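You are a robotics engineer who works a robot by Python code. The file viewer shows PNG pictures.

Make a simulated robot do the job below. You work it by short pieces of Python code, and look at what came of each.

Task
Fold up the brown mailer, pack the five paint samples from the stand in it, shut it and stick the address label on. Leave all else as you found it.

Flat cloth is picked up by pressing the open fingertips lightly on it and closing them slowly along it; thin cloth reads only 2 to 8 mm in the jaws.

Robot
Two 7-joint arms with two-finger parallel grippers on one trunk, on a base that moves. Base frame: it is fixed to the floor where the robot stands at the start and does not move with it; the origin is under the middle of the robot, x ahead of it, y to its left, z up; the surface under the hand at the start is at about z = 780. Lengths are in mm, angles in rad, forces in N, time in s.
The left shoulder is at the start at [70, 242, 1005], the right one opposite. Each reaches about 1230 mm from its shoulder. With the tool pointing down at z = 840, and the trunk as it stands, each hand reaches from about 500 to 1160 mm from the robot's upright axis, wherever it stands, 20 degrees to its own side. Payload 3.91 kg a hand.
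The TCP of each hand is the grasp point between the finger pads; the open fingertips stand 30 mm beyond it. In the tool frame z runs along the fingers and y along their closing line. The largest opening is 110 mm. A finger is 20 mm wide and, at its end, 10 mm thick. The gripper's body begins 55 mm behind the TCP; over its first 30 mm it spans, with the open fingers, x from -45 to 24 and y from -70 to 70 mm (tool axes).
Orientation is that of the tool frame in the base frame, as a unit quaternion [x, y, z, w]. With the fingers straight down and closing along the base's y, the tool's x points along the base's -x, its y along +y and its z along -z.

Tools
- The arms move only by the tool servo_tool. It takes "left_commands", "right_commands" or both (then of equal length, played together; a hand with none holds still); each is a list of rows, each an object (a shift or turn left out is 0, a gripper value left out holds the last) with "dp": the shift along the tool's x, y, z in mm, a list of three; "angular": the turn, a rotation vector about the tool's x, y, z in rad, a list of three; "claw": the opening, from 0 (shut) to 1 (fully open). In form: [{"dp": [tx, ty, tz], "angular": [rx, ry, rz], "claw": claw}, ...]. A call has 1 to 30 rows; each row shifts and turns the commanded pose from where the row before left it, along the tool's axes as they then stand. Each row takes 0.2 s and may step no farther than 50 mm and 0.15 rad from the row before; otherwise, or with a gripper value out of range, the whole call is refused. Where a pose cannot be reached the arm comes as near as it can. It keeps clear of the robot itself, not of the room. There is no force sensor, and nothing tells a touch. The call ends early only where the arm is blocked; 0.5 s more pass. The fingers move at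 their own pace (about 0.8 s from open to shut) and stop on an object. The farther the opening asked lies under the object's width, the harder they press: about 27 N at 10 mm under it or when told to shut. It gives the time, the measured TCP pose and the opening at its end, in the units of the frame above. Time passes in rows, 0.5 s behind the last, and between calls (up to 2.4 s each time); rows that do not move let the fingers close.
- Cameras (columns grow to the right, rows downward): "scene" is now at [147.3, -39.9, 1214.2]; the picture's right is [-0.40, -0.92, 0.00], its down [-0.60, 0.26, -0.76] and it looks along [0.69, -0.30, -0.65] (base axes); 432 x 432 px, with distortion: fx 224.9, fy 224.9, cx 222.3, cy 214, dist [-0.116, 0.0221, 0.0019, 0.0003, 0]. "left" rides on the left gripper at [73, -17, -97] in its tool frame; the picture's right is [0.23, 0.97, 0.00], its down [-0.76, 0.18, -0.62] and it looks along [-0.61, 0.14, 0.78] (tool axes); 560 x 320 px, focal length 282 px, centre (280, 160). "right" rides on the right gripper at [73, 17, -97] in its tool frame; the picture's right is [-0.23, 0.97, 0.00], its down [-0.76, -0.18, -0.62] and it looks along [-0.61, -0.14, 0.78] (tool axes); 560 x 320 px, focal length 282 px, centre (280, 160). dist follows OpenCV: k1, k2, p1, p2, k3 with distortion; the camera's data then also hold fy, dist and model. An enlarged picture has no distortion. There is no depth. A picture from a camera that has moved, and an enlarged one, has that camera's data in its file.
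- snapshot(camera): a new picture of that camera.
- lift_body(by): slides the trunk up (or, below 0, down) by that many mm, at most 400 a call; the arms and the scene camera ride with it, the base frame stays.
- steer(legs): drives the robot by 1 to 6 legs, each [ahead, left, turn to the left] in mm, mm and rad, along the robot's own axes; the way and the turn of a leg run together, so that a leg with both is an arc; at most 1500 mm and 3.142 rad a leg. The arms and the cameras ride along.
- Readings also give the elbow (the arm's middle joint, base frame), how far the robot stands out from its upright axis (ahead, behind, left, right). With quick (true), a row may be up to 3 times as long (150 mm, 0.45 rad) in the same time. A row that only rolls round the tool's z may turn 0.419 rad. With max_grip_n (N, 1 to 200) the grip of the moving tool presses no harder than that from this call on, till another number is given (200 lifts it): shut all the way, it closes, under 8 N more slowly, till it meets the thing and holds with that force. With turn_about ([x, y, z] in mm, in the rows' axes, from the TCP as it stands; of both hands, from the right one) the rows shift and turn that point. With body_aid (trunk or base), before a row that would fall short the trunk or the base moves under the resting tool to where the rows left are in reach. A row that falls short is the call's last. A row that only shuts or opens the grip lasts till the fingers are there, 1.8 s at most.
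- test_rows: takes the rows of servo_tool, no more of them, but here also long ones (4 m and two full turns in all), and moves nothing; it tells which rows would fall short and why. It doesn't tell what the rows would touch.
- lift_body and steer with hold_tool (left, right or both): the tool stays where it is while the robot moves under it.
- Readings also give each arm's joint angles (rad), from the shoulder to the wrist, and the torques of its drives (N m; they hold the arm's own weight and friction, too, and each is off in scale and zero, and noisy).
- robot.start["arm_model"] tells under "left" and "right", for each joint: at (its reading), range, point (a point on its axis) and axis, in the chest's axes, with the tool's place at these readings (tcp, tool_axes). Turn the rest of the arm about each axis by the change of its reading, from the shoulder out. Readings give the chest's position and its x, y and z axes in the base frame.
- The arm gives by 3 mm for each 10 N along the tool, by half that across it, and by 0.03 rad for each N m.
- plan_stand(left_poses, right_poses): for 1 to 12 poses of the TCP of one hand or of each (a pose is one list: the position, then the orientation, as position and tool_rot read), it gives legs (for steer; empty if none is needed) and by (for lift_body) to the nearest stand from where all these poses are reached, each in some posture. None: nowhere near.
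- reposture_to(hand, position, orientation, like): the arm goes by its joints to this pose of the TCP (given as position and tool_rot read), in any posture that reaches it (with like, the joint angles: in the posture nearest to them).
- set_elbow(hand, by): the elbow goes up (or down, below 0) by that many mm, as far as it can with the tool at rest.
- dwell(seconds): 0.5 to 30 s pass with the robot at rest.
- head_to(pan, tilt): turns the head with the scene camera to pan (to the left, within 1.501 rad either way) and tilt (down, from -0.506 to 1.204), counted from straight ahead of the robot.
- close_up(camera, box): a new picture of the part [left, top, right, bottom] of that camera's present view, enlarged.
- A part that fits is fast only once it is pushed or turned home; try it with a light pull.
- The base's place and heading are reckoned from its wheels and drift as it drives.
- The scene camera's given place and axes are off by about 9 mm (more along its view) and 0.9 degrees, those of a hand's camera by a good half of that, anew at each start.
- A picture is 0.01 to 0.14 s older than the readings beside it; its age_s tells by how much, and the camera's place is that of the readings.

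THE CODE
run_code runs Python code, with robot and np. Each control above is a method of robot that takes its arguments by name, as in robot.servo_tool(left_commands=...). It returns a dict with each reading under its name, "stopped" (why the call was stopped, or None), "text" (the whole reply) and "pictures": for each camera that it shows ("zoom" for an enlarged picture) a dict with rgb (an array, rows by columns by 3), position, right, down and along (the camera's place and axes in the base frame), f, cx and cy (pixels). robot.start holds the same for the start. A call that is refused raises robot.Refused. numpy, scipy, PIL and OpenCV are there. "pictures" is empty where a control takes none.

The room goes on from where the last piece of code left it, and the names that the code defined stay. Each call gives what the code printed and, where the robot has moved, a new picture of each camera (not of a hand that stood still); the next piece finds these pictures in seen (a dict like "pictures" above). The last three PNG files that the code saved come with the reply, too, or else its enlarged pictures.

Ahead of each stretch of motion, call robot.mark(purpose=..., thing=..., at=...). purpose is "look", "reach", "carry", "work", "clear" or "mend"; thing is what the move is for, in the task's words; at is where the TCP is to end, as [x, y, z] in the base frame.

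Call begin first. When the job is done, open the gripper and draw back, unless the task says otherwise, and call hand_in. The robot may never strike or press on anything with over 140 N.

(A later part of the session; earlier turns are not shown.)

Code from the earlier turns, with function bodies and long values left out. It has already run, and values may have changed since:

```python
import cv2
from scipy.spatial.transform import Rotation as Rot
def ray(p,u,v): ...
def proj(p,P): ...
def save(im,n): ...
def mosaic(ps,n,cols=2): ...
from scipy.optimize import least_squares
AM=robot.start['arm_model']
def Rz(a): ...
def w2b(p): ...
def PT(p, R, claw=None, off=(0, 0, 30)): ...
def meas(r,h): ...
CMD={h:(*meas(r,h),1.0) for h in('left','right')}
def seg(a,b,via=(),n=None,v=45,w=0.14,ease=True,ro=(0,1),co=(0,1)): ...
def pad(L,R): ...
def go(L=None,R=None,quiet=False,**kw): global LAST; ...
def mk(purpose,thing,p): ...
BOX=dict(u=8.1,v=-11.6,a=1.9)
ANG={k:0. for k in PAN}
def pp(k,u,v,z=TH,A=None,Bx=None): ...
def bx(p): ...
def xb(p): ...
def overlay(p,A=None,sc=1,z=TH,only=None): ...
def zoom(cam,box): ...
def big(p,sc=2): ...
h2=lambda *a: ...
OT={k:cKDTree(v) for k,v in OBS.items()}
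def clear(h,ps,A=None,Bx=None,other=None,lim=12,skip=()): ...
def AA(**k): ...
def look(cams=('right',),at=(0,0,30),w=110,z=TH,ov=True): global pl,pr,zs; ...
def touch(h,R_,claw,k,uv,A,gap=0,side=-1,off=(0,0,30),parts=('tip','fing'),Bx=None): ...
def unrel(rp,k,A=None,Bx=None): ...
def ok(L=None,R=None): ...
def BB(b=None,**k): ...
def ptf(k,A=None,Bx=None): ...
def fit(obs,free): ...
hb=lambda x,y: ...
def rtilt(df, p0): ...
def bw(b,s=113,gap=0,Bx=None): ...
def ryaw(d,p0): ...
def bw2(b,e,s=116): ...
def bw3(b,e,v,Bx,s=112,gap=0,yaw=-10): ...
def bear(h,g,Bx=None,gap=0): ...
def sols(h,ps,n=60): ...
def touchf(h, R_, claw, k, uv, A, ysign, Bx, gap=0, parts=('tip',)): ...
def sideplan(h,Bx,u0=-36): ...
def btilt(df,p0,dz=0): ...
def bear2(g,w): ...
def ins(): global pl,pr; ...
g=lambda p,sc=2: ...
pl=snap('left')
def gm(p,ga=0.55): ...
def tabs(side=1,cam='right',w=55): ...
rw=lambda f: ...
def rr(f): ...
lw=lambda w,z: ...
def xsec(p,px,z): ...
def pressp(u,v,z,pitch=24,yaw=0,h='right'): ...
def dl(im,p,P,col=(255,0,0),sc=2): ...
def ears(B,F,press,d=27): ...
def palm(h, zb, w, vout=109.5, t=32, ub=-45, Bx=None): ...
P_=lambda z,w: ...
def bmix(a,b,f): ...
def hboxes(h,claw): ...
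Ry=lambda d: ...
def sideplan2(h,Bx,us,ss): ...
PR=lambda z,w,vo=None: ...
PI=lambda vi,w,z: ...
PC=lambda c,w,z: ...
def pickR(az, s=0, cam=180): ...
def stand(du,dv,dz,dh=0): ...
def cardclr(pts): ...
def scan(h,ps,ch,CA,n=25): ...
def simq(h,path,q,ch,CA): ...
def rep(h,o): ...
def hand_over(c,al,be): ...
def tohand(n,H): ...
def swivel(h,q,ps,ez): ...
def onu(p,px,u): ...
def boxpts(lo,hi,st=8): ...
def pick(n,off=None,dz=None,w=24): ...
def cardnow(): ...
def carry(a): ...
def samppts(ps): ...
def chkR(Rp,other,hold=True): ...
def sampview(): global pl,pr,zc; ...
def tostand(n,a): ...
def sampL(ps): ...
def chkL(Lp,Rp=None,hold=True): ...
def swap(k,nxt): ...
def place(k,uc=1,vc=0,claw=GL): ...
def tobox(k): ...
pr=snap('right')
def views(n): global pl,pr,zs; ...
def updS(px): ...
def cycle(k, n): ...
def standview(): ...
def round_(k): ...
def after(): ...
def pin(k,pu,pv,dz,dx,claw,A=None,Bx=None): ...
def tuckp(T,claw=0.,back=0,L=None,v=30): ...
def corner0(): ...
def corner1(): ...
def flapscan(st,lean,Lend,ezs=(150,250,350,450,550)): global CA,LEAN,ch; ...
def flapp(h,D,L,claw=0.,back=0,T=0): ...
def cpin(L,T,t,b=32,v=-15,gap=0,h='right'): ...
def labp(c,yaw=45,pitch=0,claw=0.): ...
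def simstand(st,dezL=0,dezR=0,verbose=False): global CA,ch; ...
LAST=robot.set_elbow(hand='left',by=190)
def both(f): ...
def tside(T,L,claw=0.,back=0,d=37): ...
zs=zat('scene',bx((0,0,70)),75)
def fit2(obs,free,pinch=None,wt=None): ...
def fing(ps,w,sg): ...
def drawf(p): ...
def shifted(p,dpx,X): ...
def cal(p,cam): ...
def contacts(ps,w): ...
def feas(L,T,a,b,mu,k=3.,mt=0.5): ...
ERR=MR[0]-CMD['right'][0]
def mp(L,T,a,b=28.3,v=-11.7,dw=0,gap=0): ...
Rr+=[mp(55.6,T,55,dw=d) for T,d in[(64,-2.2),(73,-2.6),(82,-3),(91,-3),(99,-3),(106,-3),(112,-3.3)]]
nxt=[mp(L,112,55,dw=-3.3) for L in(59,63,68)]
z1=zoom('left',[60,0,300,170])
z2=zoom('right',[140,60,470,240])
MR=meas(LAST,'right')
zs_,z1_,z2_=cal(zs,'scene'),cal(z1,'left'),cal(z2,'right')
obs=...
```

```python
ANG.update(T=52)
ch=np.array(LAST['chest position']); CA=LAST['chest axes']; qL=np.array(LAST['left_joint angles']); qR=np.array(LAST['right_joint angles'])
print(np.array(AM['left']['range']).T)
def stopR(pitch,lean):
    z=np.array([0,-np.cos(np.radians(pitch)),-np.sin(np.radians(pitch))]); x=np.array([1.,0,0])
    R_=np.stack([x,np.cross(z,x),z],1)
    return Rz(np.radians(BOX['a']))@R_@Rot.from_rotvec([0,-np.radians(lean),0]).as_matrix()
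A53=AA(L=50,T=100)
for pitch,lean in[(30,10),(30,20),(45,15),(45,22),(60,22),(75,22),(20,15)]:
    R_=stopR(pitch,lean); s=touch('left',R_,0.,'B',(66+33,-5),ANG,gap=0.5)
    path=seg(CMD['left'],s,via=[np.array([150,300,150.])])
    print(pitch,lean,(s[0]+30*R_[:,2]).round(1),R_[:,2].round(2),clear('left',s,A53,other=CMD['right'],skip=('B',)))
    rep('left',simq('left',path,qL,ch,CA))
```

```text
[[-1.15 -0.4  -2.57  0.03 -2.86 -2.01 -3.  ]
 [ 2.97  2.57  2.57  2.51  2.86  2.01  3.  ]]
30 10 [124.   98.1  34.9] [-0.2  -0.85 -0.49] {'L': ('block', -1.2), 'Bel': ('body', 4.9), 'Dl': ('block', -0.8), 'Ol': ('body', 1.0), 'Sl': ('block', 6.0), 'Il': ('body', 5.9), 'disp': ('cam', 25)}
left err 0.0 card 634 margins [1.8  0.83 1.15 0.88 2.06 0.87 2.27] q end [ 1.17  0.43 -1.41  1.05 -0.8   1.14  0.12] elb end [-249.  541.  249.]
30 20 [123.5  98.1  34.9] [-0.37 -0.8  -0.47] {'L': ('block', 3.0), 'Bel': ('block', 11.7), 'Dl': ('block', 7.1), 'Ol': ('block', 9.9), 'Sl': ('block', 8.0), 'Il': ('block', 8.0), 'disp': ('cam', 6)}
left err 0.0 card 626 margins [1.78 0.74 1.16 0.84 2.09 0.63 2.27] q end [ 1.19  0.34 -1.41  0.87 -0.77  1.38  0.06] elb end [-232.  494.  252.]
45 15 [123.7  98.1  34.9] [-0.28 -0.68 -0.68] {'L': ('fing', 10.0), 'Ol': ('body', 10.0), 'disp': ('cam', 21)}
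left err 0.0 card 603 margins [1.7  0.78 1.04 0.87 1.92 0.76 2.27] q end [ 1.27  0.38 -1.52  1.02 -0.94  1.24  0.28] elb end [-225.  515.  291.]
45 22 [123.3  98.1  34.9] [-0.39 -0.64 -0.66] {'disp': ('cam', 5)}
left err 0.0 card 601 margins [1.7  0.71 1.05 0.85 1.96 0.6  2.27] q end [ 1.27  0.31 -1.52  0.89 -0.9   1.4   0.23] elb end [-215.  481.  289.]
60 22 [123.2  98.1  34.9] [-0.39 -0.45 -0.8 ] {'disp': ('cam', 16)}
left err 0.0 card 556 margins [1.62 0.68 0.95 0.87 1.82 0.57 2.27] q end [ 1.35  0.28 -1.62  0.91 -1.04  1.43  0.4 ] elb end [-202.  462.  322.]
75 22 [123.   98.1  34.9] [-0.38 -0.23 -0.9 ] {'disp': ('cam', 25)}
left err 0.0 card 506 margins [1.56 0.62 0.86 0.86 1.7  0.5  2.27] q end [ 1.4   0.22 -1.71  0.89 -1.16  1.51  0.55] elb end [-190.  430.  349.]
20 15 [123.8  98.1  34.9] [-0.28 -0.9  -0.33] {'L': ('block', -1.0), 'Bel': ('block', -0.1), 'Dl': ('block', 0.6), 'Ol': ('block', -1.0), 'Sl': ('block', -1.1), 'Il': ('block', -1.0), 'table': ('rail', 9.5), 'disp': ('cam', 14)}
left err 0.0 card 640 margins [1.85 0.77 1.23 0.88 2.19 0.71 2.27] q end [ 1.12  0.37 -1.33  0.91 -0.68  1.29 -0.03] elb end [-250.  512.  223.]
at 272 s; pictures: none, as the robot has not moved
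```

```python
ERR=MR[0]-CMD['right'][0]; print(ERR)
VB=-11.7
def tp2(near,far,dw=0):
    P1=bx((near[0],VB,near[1])); P2=bx((far[0],VB,far[1])); y=(P2-P1); w=np.linalg.norm(y); y/=w
    x=Rz(np.radians(BOX['a']))@np.array([0,1.,0]); R_=np.stack([x,y,np.cross(x,y)],1)
    return PT((P1+P2)/2-ERR,R_,(w+dw)/110,off=(0,0,29.5))
def tilt(c): return np.degrees(np.arctan2(c[1][0,2],-c[1][2,2]))
n0=xb(MR[0]+MR[1]@[0,-25.1,29.5]); f0=xb(MR[0]+MR[1]@[0,25.1,29.5]); print(n0,f0)
for T in(37,45,52): print(T,xb(pp('T',325,0,0,AA(T=T))).round(1))
far=(f0[0],f0[2])
Rr=[tp2(n,far) for n in[(-79,115),(-90,118),(-104,117),(-118,114),(-124,106),(-123,98),(-121,95)]]
for c in Rr: print(c[0].round(1),round(c[2]*110,1),tilt(c).round(1),clear('right',c,AA(T=38),lim=6))
RS=stopR(55,14); STOP=touch('left',RS,0.,'B',(66+35,-6),ANG,gap=3)
Ll=seg(CMD['left'],STOP,via=[np.array([110,310,150.]),np.array([160,190,150.])],v=42,ro=(0.05,0.85),co=(0,0.5))
print(len(Ll))
Rp=[CMD['right']]*2+Rr
Lp,Rp=pad(Ll,Rp)
for a,b in zip(Lp,Rp): print((a[0]+30*a[1][:,2]).round(),clear('left',a,AA(T=45),other=b,lim=15))
rep('left',simq('left',Ll,qL,ch,CA)); print(ok(Lp,Rp))
e=tp2((-57.5,78),(23,102)); print(tilt(e),clear('left',STOP,AA(L=50,T=110),other=e,lim=15))
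```

```text
[-0.28  1.87 -0.54]
[-73.09 -11.43 112.67] [-22.95 -12.25 110.21]
37 [-116.4    0.   108.4]
45 [-114.1    0.   100. ]
52 [-111.    -0.    92.9]
[ -0.9  93.1 142.5] 56.3 -4.9 {'L': ('tip', 1.8), 'T': ('tip', -1.3)}
[ -5.5  93.3 143.9] 67.5 -6.6 {'L': ('tip', 1.7), 'T': ('tip', 4.0)}
[-13.5  93.5 143.5] 81.3 -4.8 {'L': ('tip', 1.8)}
[-21.8  93.7 142.1] 95.1 -2.3 {'L': ('tip', 1.7)}
[-27.2  93.9 138.1] 101.1 2.4 {'L': ('tip', 1.8)}
[-29.   93.9 133.9] 100.8 7.0 {'L': ('tip', 2.0)}
[-29.   93.9 132.3] 99.2 8.8 {'L': ('tip', 1.8), 'T': ('tip', 4.9)}
14
[-37. 243. 128.] {}
[-20. 246. 130.] {}
[  7. 249. 130.] {}
[ 34. 248. 130.] {}
[ 60. 243. 129.] {}
[ 84. 233. 126.] {}
[104. 217. 122.] {}
[119. 198. 114.] {}
[128. 177. 103.] {}
[133. 156.  89.] {}
[133. 136.  73.] {'B': ('tip', 10.5), 'L': ('tip', 10.5)}
[131. 115.  56.] {'B': ('tip', 8.0), 'L': ('tip', 9.7), 'disp': ('cam', 38)}
[128. 103.  44.] {'B': ('tip', 5.0), 'L': ('tip', 10.9), 'disp': ('cam', 30)}
[126.  97.  37.] {'B': ('tip', 3.0), 'L': ('tip', 11.2), 'disp': ('cam', 27)}
left err 0.0 card 572 margins [1.61 0.76 0.98 0.88 1.8  0.72 2.22] q end [ 1.33  0.36 -1.59  1.04 -1.06  1.25  0.42] elb end [-214.  504.  317.]
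14 rows: every row is in reach
True
16.594693293364617 {'B': ('tip', 3.0), 'L': ('tip', 11.2), 'disp': ('cam', 27)}
at 272 s; pictures: scene
```

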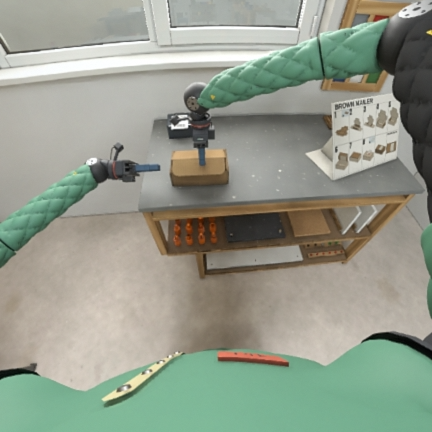

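```python
Ll=seg(CMD['left'],STOP,via=[np.array([115,310,150.]),np.array([175,185,145.])],v=42,ro=(0.05,0.85),co=(0,0.5))
Lp,Rp=pad(Ll,[CMD['right']]*3+Rr)
if ok(Lp,Rp):
    mk('mend','mailer (back it, hook the tuck flap)',STOP); r=go(L=Lp,R=Rp)
ANG.update(T=40)
look(('right','left'),at=(0,0,70),w=80,z=0)
```

```text
14 rows: every row is in reach
left tip [127.5  97.2  37.5] err [1.3 0.4 0.5] rot err [-0.4 -0.3 -0.1] w 0.0 q [1.349, 0.387, -1.607, 1.093, -1.04, 1.227, 0.422] elb [-220.  513.  328.]
right tip [-23.   94.4 102.2] err [ 1.2  0.4 -0.5] rot err [ 0.4 -0.3  0.1] w 99.7 q [1.88, 0.377, -2.187, 1.812, -1.573, 0.991, -0.15] elb [-225. -311.  582.]
at 276 s; pictures: scene, right, left, a.png, b.png
```

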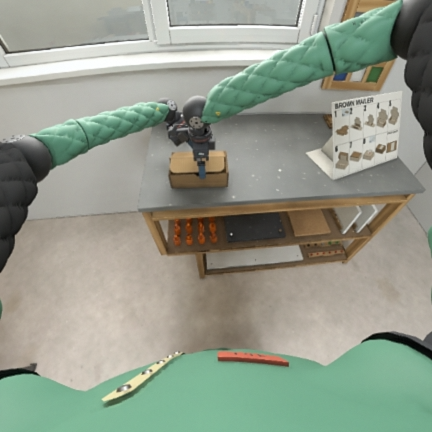

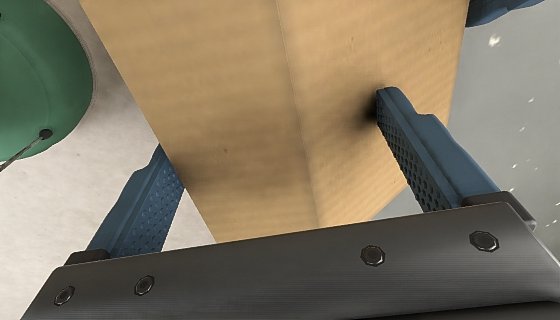

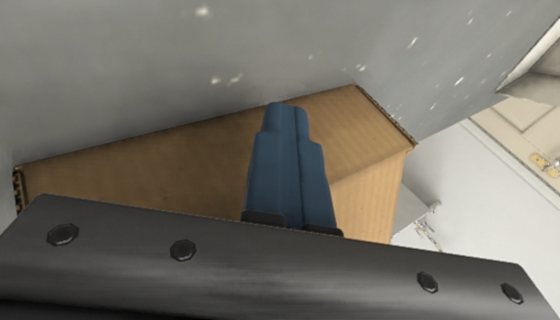

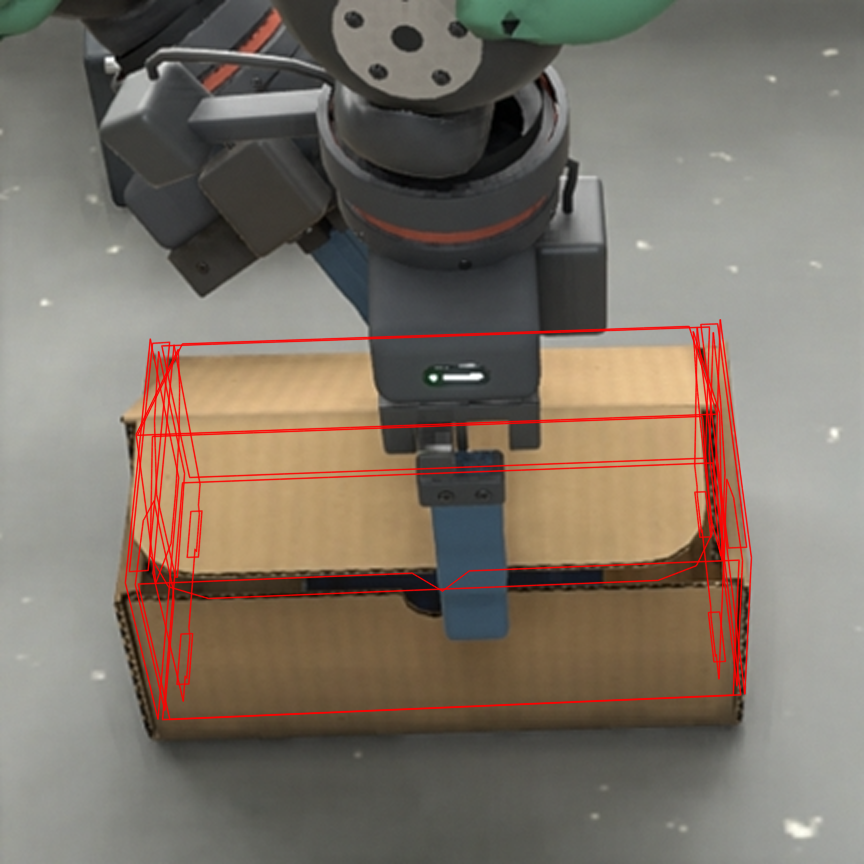

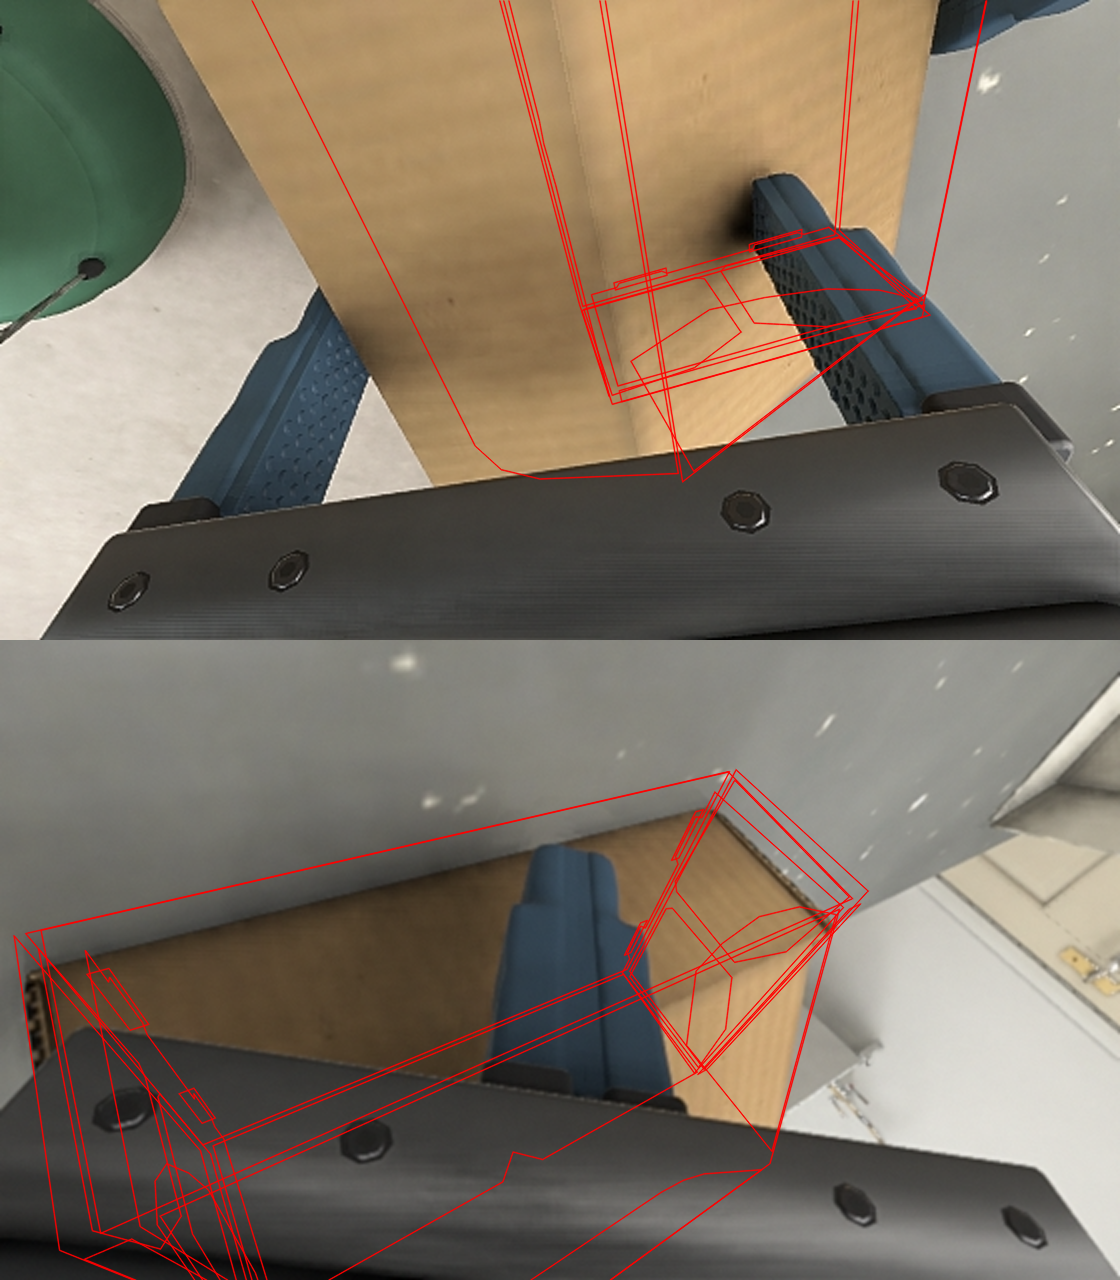

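```python
z2=zoom('right',[100,50,400,240])
save(big(zs),'a.png'); mosaic([big(z2),cv2.resize(gm(pl,0.7),None,fx=2,fy=2,interpolation=cv2.INTER_CUBIC)],'b.png',1)
ML=meas(LAST,'left'); MR=meas(LAST,'right')
zs_,pl_,pr_=cal(zs,'scene'),cal(pl,'left'),cal(pr,'right')
obs=[(zs_,'F',(-134,105,0),h2(129,600)),(zs_,'F',(-134,-105,0),h2(739,586)),(zs_,'F',(-66.5,105,0),h2(160,739)),(zs_,'F',(-66.5,-105,0),h2(735,724)),
(zs_,'L',(262,97,0),h2(121,418)),(zs_,'L',(262,-97,0),h2(718,407)),(zs_,'T',(325,73,0),h2(194,573)),(zs_,'T',(325,-73,0),h2(652,563)),
(pl_,'Or',(67.5,-108,0),hb(714,810)),(pl_,'Or',(67.5,-176,0),hb(834,928)),(pl_,'Ol',(67.5,108,0),hb(27,974))]
ANG.update(L=60,T=42)
fit2(obs,['u','v','a','L','T'])
contacts(MR,99.7); print(xb(pp('L',262,0,0)), xb(pp('T',325,0,0)), xb(MR[0]+MR[1]@[0,-49.85,29.5]),xb(MR[0]+MR[1]@[0,49.85,29.5]))
mosaic([overlay(pr_,sc=2,z=0),overlay(pl_,sc=2,z=0)],'c.png',1); save(overlay(zs_,sc=2,z=0),'a.png')
```

```text
{'u': 34.0, 'v': 106.4, 'a': -2.4, 'L': 58.2, 'T': 39.7} res [-0.4  1.5 -1.5 -0.2  0.1  0.2 -2.2 -1.3  0.6  0.7 -1.9 -1.  -1.6  0.9 -0.8 -0.4  2.3 -0.6  2.7  0.1  4.   1.9]
1 L [215.  -13.7  -1.1]  1 T [224.2 -13.7  29.5]  
-1 L [293.2 -15.1  60.7]  -1 T [323.9 -15.1  27.1]  
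[-48.86  -0.   132.56] [-111.75   -0.    121.27] [-105.74  -15.12   94.79] [ -7.31 -13.71 110.55]
at 276 s; pictures: b.png, c.png, a.png
```

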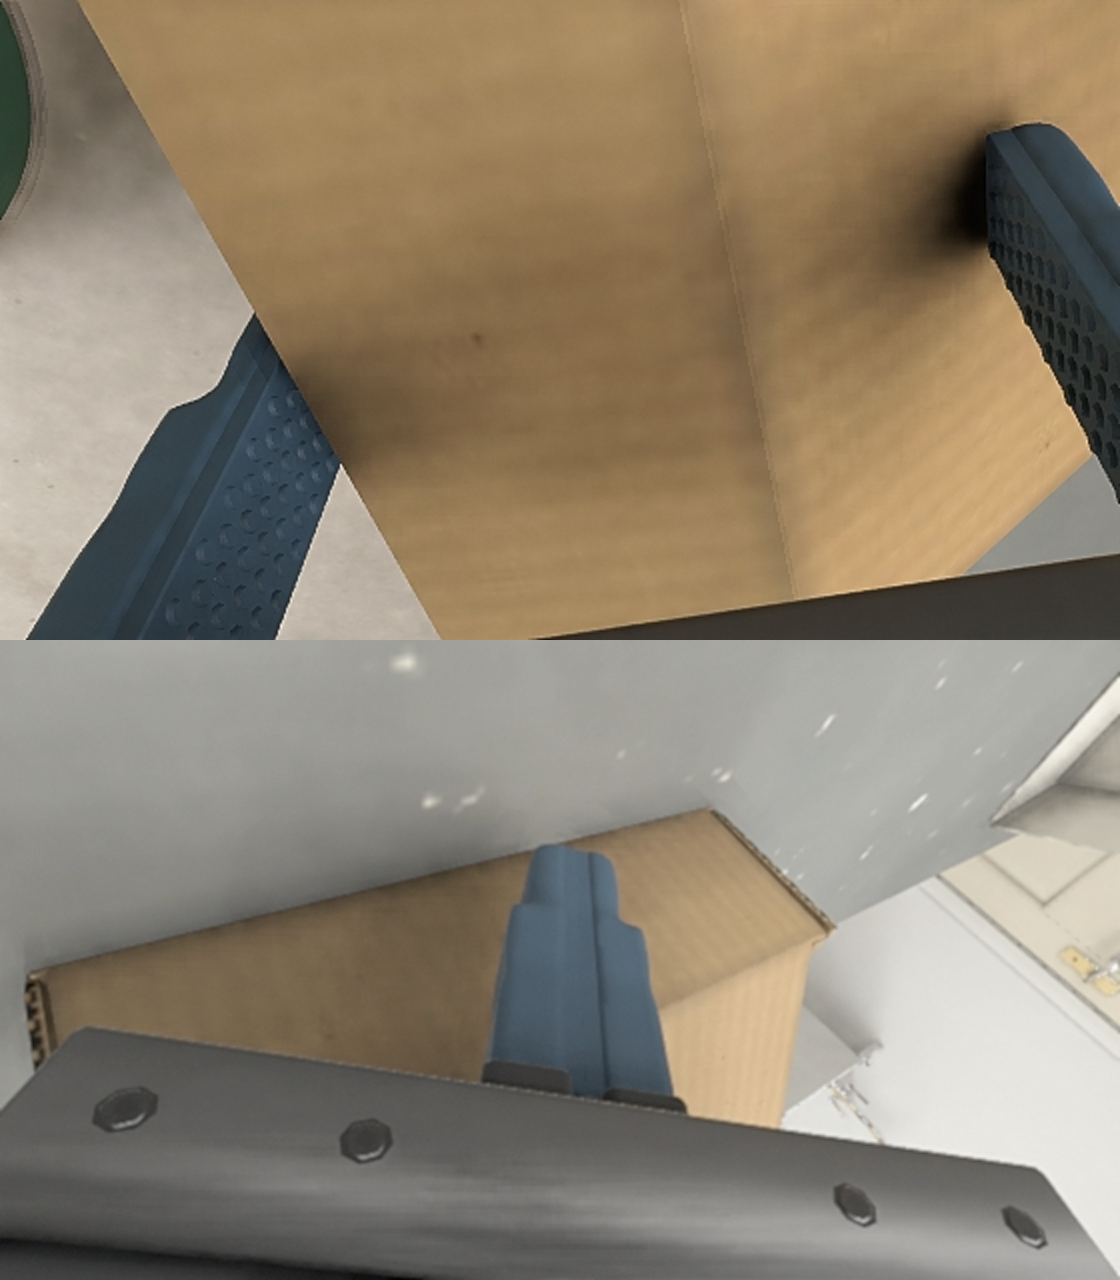

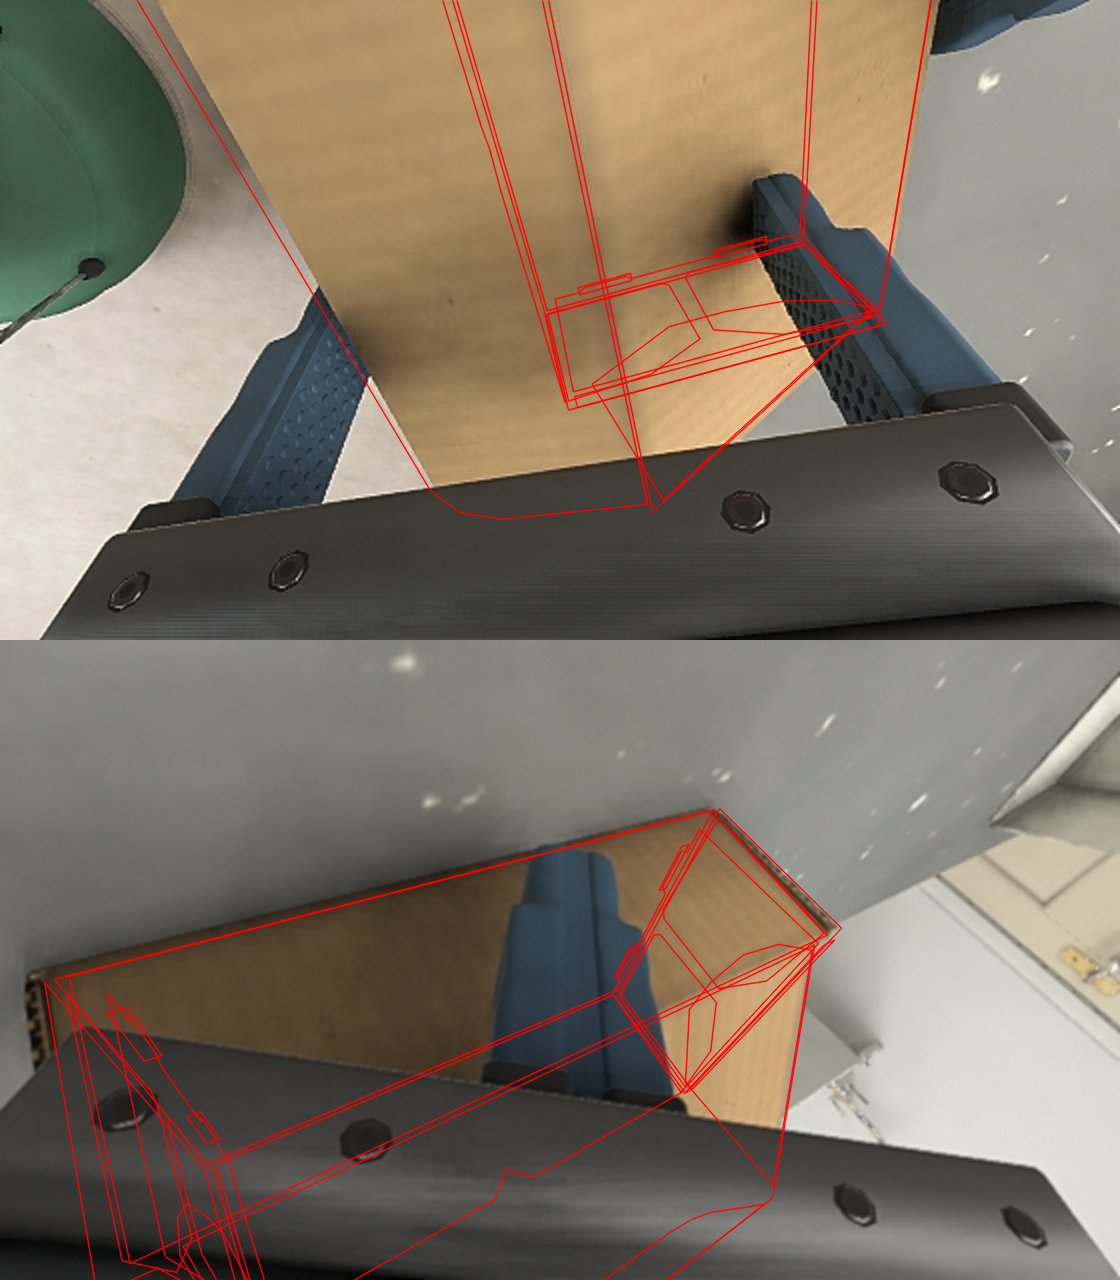

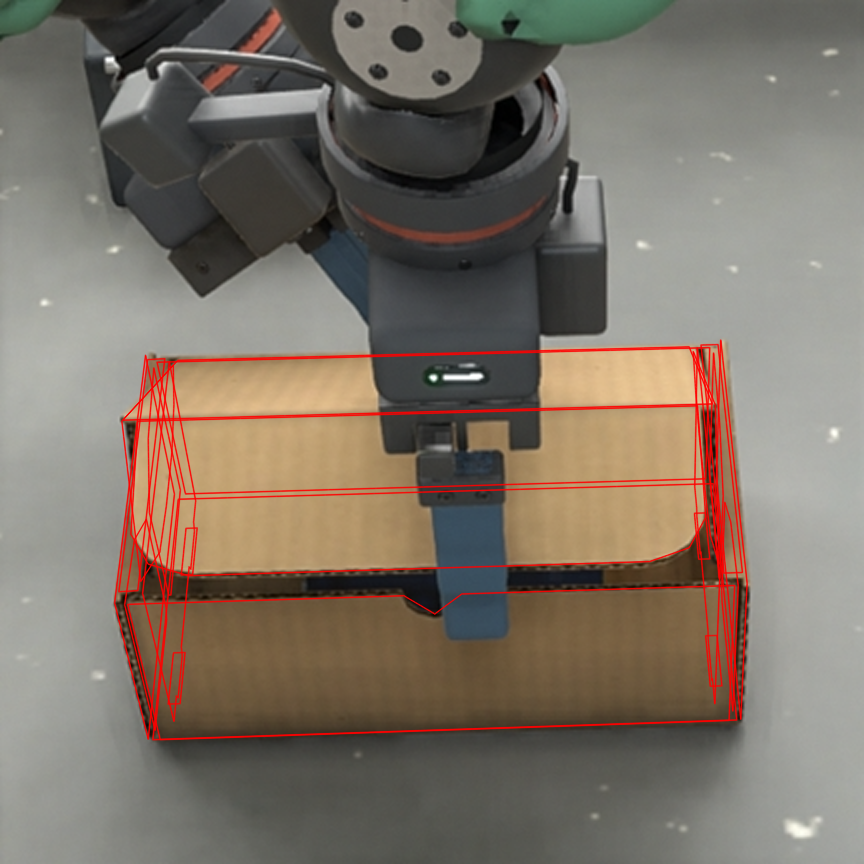

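```python
from scipy.optimize import brentq
ERR=MR[0]-CMD['right'][0]; ERRL=ML[0]-CMD['left'][0]; VB=-14.4
ANG.update(T=40.5)
def A_(L,T): return AA(L=L-(ANG['B']-90),T=T)
def hook(L,T,w,e,gap=1.0):
    A=A_(L,T); tips=np.array([xb(pp('T',325,0,z,A))[[0,2]] for z in(0,3)]); Ro,to=ptf('L',A)
    def pts(t):
        y=np.array([np.cos(t),np.sin(t)]); z=np.array([np.sin(t),-np.cos(t)]); tp_=tips[np.argmin(tips@y)]
        n=tp_+z*e; return n,n+y*w
    def g(t):
        n,f=pts(t); return -((bx((f[0],VB,f[1]))-to)@Ro)[2]-gap
    t=brentq(g,-0.5,0.9); return pts(t)
n0=xb(MR[0]+MR[1]@[0,-49.85,29.5]); f0=xb(MR[0]+MR[1]@[0,49.85,29.5]); far=(f0[0],f0[2])
key=[((-112,99),far),((-114,107),far),((-114,113),far)]
plan=[(60.7,43,103),(60.5,51,99),(60,60,99),(59,70,99),(57.5,80,99),(56,90,99),(54.8,99,95.5),(54,106,92),(53.5,110.5,88.5)]
key+=[hook(L,T,w,7.5) for L,T,w in plan]
Rr=[tp2(n,f) for n,f in key]
for i in(1,2): Rr[i]=(Rr[i][0],Rr[i][1],Rr[0][2]+0.012)
Rr[0]=(Rr[0][0],Rr[0][1],Rr[1][2])
STOP=touch('left',stopR(55,14),0.,'B',(66+35,-8),ANG,gap=1.); STOP=(STOP[0]-ERRL,STOP[1],0.)
Ll=seg(CMD['left'],STOP,n=3)
for i,(c,(n,f)) in enumerate(zip(Rr,key)):
    A=A_(*plan[max(i-3,0)][:2]); print(np.round(n,1),np.round(f,1),round(c[2]*110,1),tilt(c).round(1),clear('right',(c[0]+ERR,c[1],c[2]),A,other=STOP,lim=12))
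print(ok(*pad(Ll,Rr)))
```

```text
[-112   99] [ -7.3 110.5] 106.6 6.3 {'L': ('tip', 1.0), 'T': ('tip', 2.5)}
[-114  107] [ -7.3 110.5] 106.6 1.9 {'L': ('tip', 0.6), 'T': ('tip', 2.3)}
[-114  113] [ -7.3 110.5] 106.6 -1.3 {'L': ('tip', 0.5), 'T': ('tip', 2.0)}
[-111.   110.4] [ -8.  110.9] 103.0 0.3 {'L': ('tip', 0.7), 'T': ('tip', -0.6)}
[-107.7  102.6] [ -9.1 111.9] 99.0 5.4 {'L': ('tip', 0.6), 'T': ('tip', -0.6)}
[-102.8   95.1] [ -5.  110.4] 99.0 8.8 {'L': ('tip', 0.6), 'T': ('tip', -0.5)}
[-95.9  88.9] [  1.2 108.3] 99.0 11.3 {'L': ('tip', 0.6), 'T': ('tip', -0.4)}
[-87.8  84.8] [  9.  105.6] 99.0 12.1 {'L': ('tip', 0.6), 'T': ('tip', -0.2)}
[-78.8  81.7] [ 18.2 101.5] 99.0 11.5 {'L': ('tip', 0.6), 'T': ('tip', 0.0)}
[-69.9  79.4] [23.5 99.1] 95.5 11.9 {'F': ('tip', 9.2), 'L': ('tip', 0.7), 'T': ('tip', 0.3)}
[-62.6  78.1] [27.3 97.2] 92.0 12.0 {'F': ('tip', 6.3), 'L': ('tip', 0.8), 'T': ('tip', 0.5)}
[-57.8  77.6] [28.6 96.8] 88.5 12.5 {'F': ('tip', 4.7), 'L': ('tip', 0.5), 'T': ('tip', 0.3)}
12 rows: every row is in reach
True
at 276 s; pictures: scene
```

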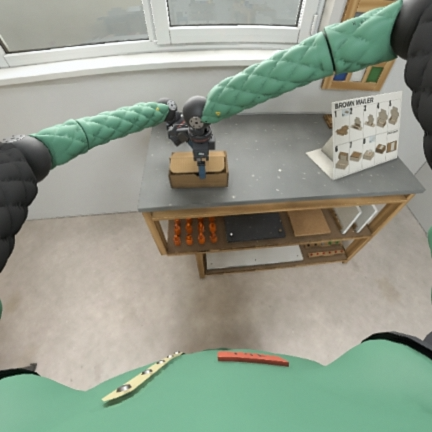

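```python
Rr[2]=tp2((-113.5,111.5),far); Rr[2]=(Rr[2][0],Rr[2][1],Rr[1][2])
Lp,Rp=pad(Ll,Rr[:10])
if ok(Lp,Rp):
    mk('work','mailer tuck flap',Rp[-1]); r=go(L=Lp,R=Rp)
ANG.update(L=54.8-(ANG['B']-90),T=99)
look(('right','left'),at=(0,0,70),w=80,z=0)
```

```text
10 rows: every row is in reach
left tip [109.6  95.7  36.3] err [ 0.4  1.  -0.2] rot err [-0.3 -0.6  0.2] w 0.0 q [1.346, 0.41, -1.613, 1.154, -1.052, 1.203, 0.447] elb [-225.  529.  330.]
right tip [ 9.4 95.1 91.2] err [-0.   2.3  1.9] rot err [ 0.4 -0.6  0. ] w 97.4 q [1.862, 0.354, -2.204, 1.754, -1.632, 0.962, -0.127] elb [-219. -302.  576.]
at 278 s; pictures: scene, right, left, a.png, b.png
```

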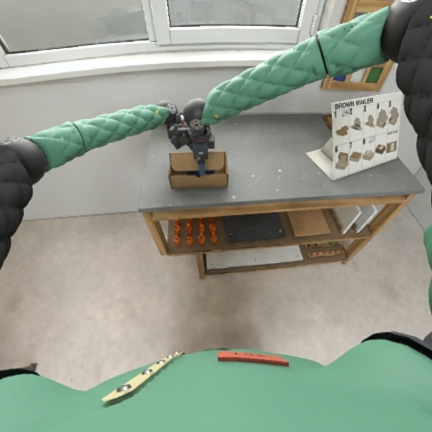

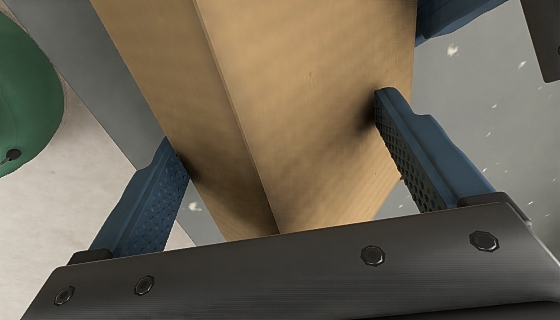

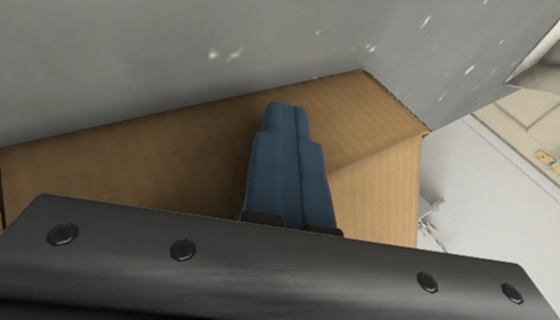

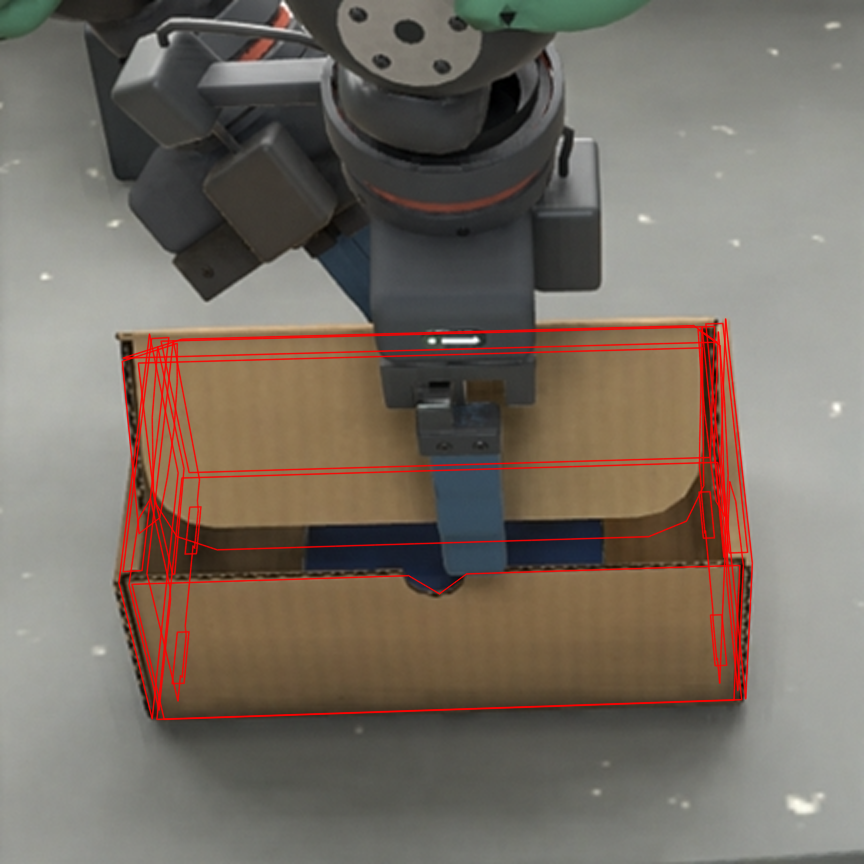

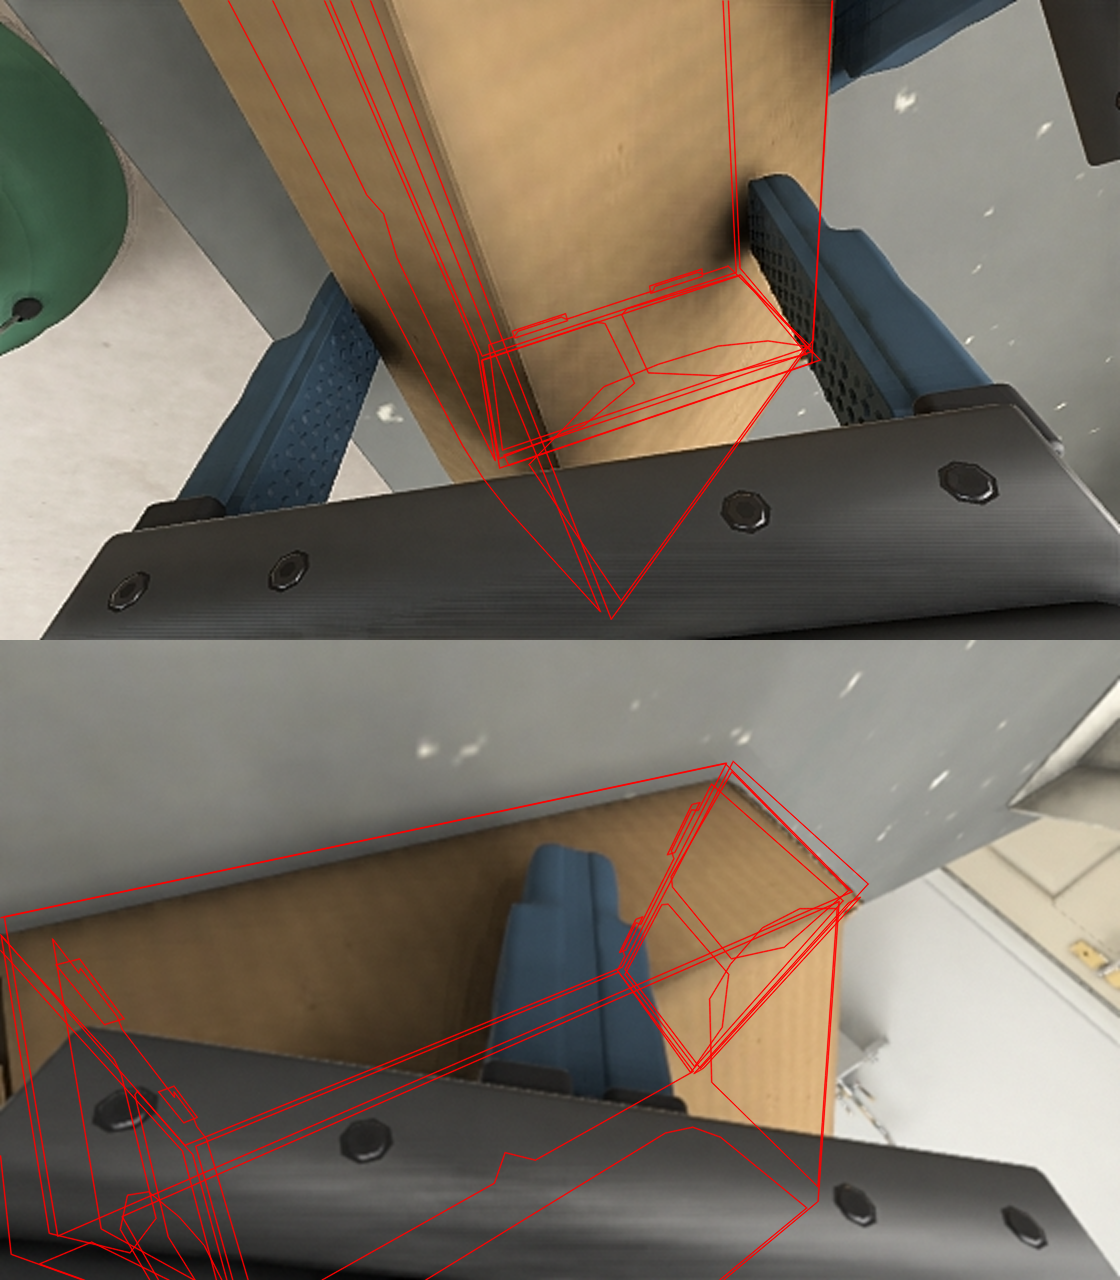

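```python
ML=meas(LAST,'left'); MR=meas(LAST,'right')
zs_,pl_,pr_=cal(zs,'scene'),cal(pl,'left'),cal(pr,'right')
save(big(zs),'a.png'); mosaic([big(pr),cv2.resize(gm(pl,0.7),None,fx=2,fy=2,interpolation=cv2.INTER_CUBIC)],'b.png',1)
```

```text
at 278 s; pictures: a.png, b.png
```

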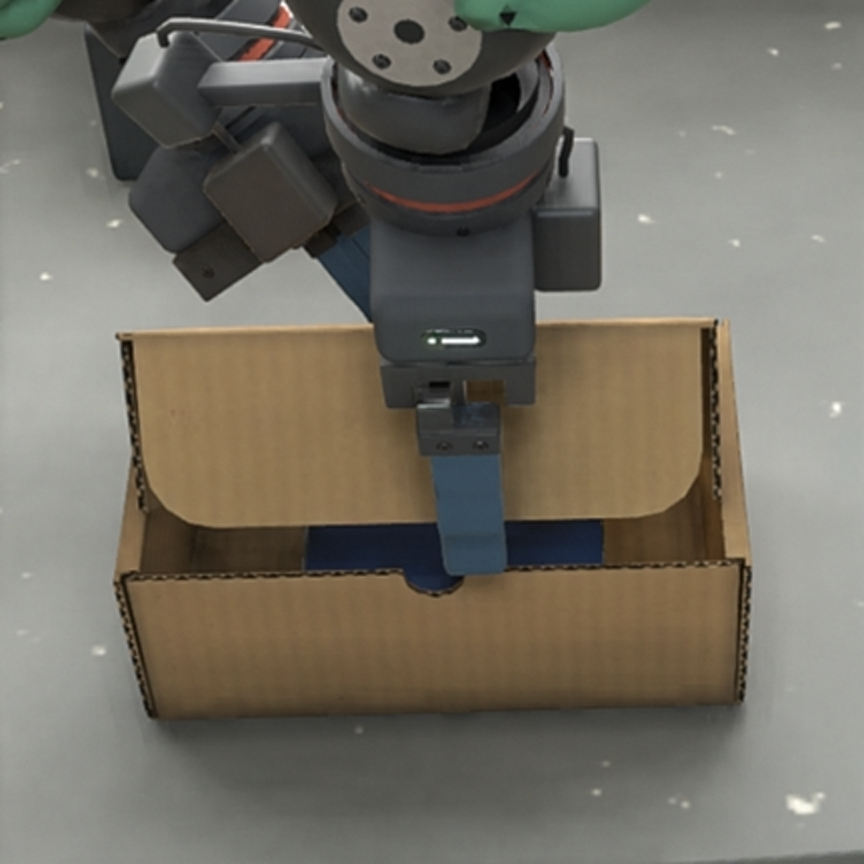

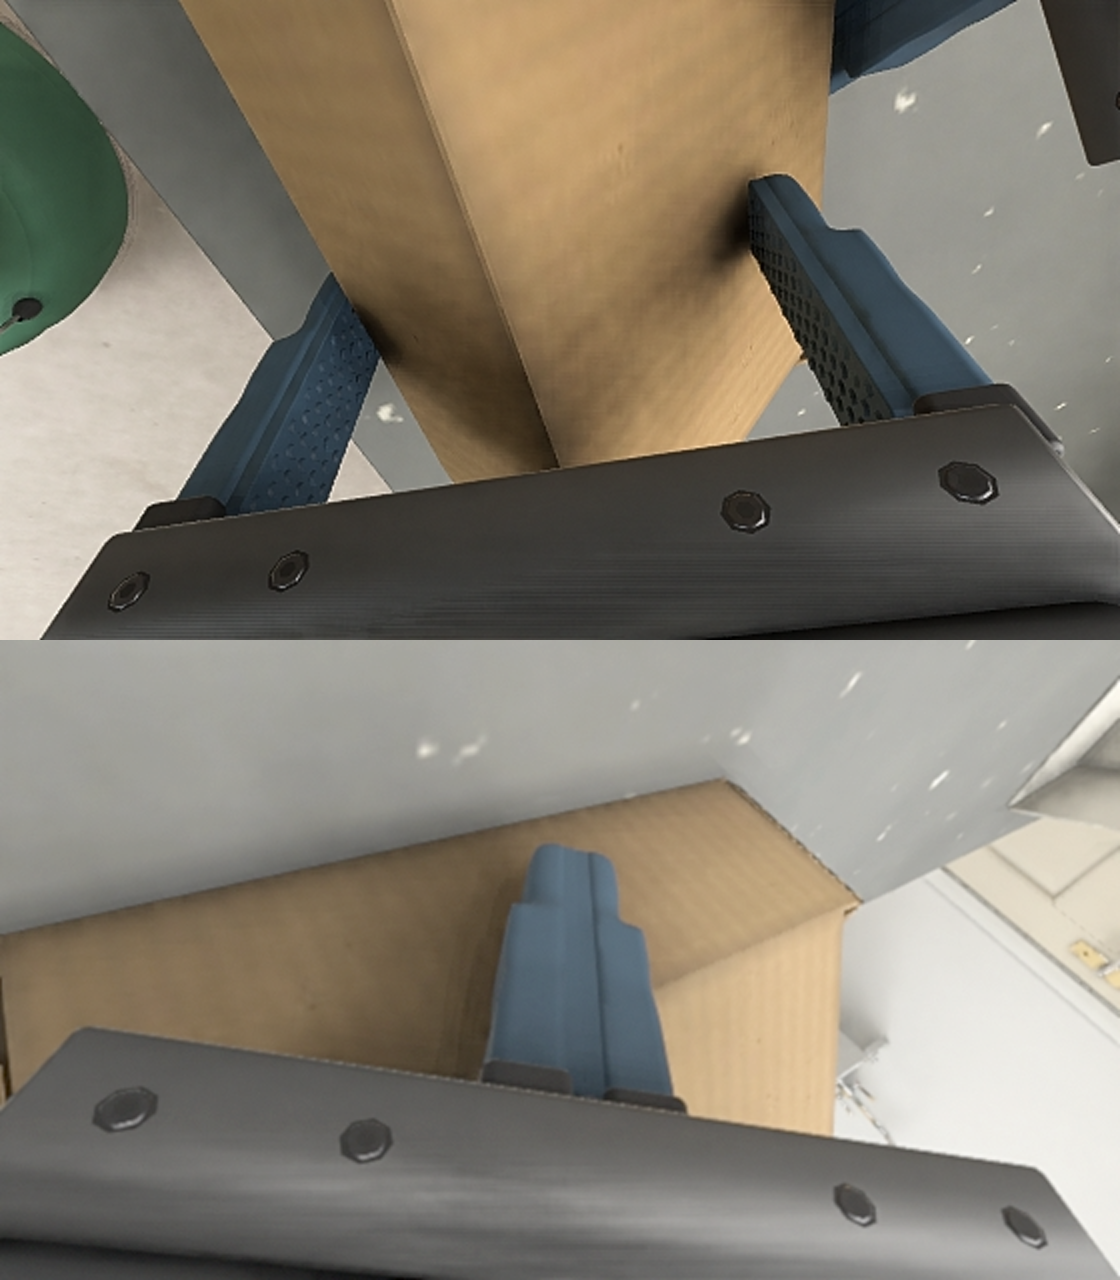

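```python
def fit3(obs,lines,free,extra=None):
    BK=('u','v','a','z','roll','pitch')
    def unpack(x):
        A=dict(ANG);Bx=dict(BOX)
        for k,val in zip(free,x):
            if k in BK: Bx[k]=float(val)
            else: A[k]=float(val)
        return A,Bx
    x0=np.array([BOX.get(k,0) if k in BK else ANG[k] for k in free],float)
    def f(x):
        A,Bx=unpack(x); o=[]
        for p,k,c,px in obs:
            X=w2b(pp(k,*c,A=A,Bx=Bx)); o.append((proj(p,X)[0]-px)*((X-p['position'])@p['along'])/p['f'])
        for p,k,c1,c2,px in lines:
            a,b=w2b(pp(k,*c1,A=A,Bx=Bx)),w2b(pp(k,*c2,A=A,Bx=Bx)); o_,d=ray(p,*px); n=np.cross(b-a,d); o.append([(a-o_)@n/np.linalg.norm(n)])
        if extra: o.append(extra(A,Bx))
        return np.r_[np.concatenate(o),(x-x0)*0.003]
    s=least_squares(f,x0); A,Bx=unpack(s.x); ANG.update(A); BOX.update(Bx)
    print({k:round(float(v),1) for k,v in zip(free,s.x)},'res',s.fun[:-len(free)].round(1))
obs=[(zs_,'F',(-134,105,0),h2(131,580)),(zs_,'F',(-134,-105,0),h2(741,566)),(zs_,'F',(-66.5,105,0),h2(160,718)),(zs_,'F',(-66.5,-105,0),h2(737,703)),
(zs_,'L',(262,97,0),h2(117,336)),(zs_,'L',(262,-97,0),h2(718,321)),(zs_,'T',(325,73,0),h2(207,527)),(zs_,'T',(325,-73,0),h2(645,517)),
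(pl_,'Or',(67.5,-108,0),hb(727,778)),(pl_,'Or',(67.5,-176,0),hb(862,904))]
lines=[(pr_,'L',(262,-97,0),(262,97,0),h2(398,0)),(pr_,'L',(262,-97,0),(262,97,0),h2(563,465)),(pr_,'T',(325,-73,0),(325,73,0),h2(181,0)),(pr_,'T',(325,-73,0),(325,73,0),h2(455,482)),(pr_,'L',(133,-97,0),(133,97,0),h2(833,20)),(pr_,'L',(133,-97,0),(133,97,0),h2(823,200))]
fit3(obs,lines,['u','v','a','L','T','B'])
W_=97.4; contacts(MR,W_); print(xb(pp('L',262,0,0)), xb(pp('T',325,0,0)), xb(MR[0]+MR[1]@[0,-W_/2,29.5]),xb(MR[0]+MR[1]@[0,W_/2,29.5]))
print(clear('left',(ML[0],ML[1],0.)))
mosaic([overlay(pr_,sc=2,z=0),overlay(pl_,sc=2,z=0)],'c.png',1); save(overlay(zs_,sc=2,z=0),'a.png')
```

```text
{'u': 30.9, 'v': 105.8, 'a': -2.9, 'L': 56.0, 'T': 91.8, 'B': 87.0} res [-0.8  1.5 -1.1  0.9  0.4  0.6 -1.8  0.2  1.3 -1.2 -1.3 -0.5  1.1  1.2  0.4  0.9  1.5 -0.4  0.4 -1.4 -0.5 -0.5 -0.3  0.3  0.3  0.8]
1 L [187.8 -11.4   0.3]  1 T [263.2 -11.4  75.6]  
-1 L [251.1 -12.1  74.3]  -1 T [335.2 -12.1  10. ]  
[-32.69   0.   147.08] [-70.97  -0.    95.28] [-68.68 -12.07  81.2 ] [ 26.43 -11.42 102.19]
{'B': ('tip', -0.2), 'L': ('tip', 5.3)}
at 278 s; pictures: c.png, a.png
```

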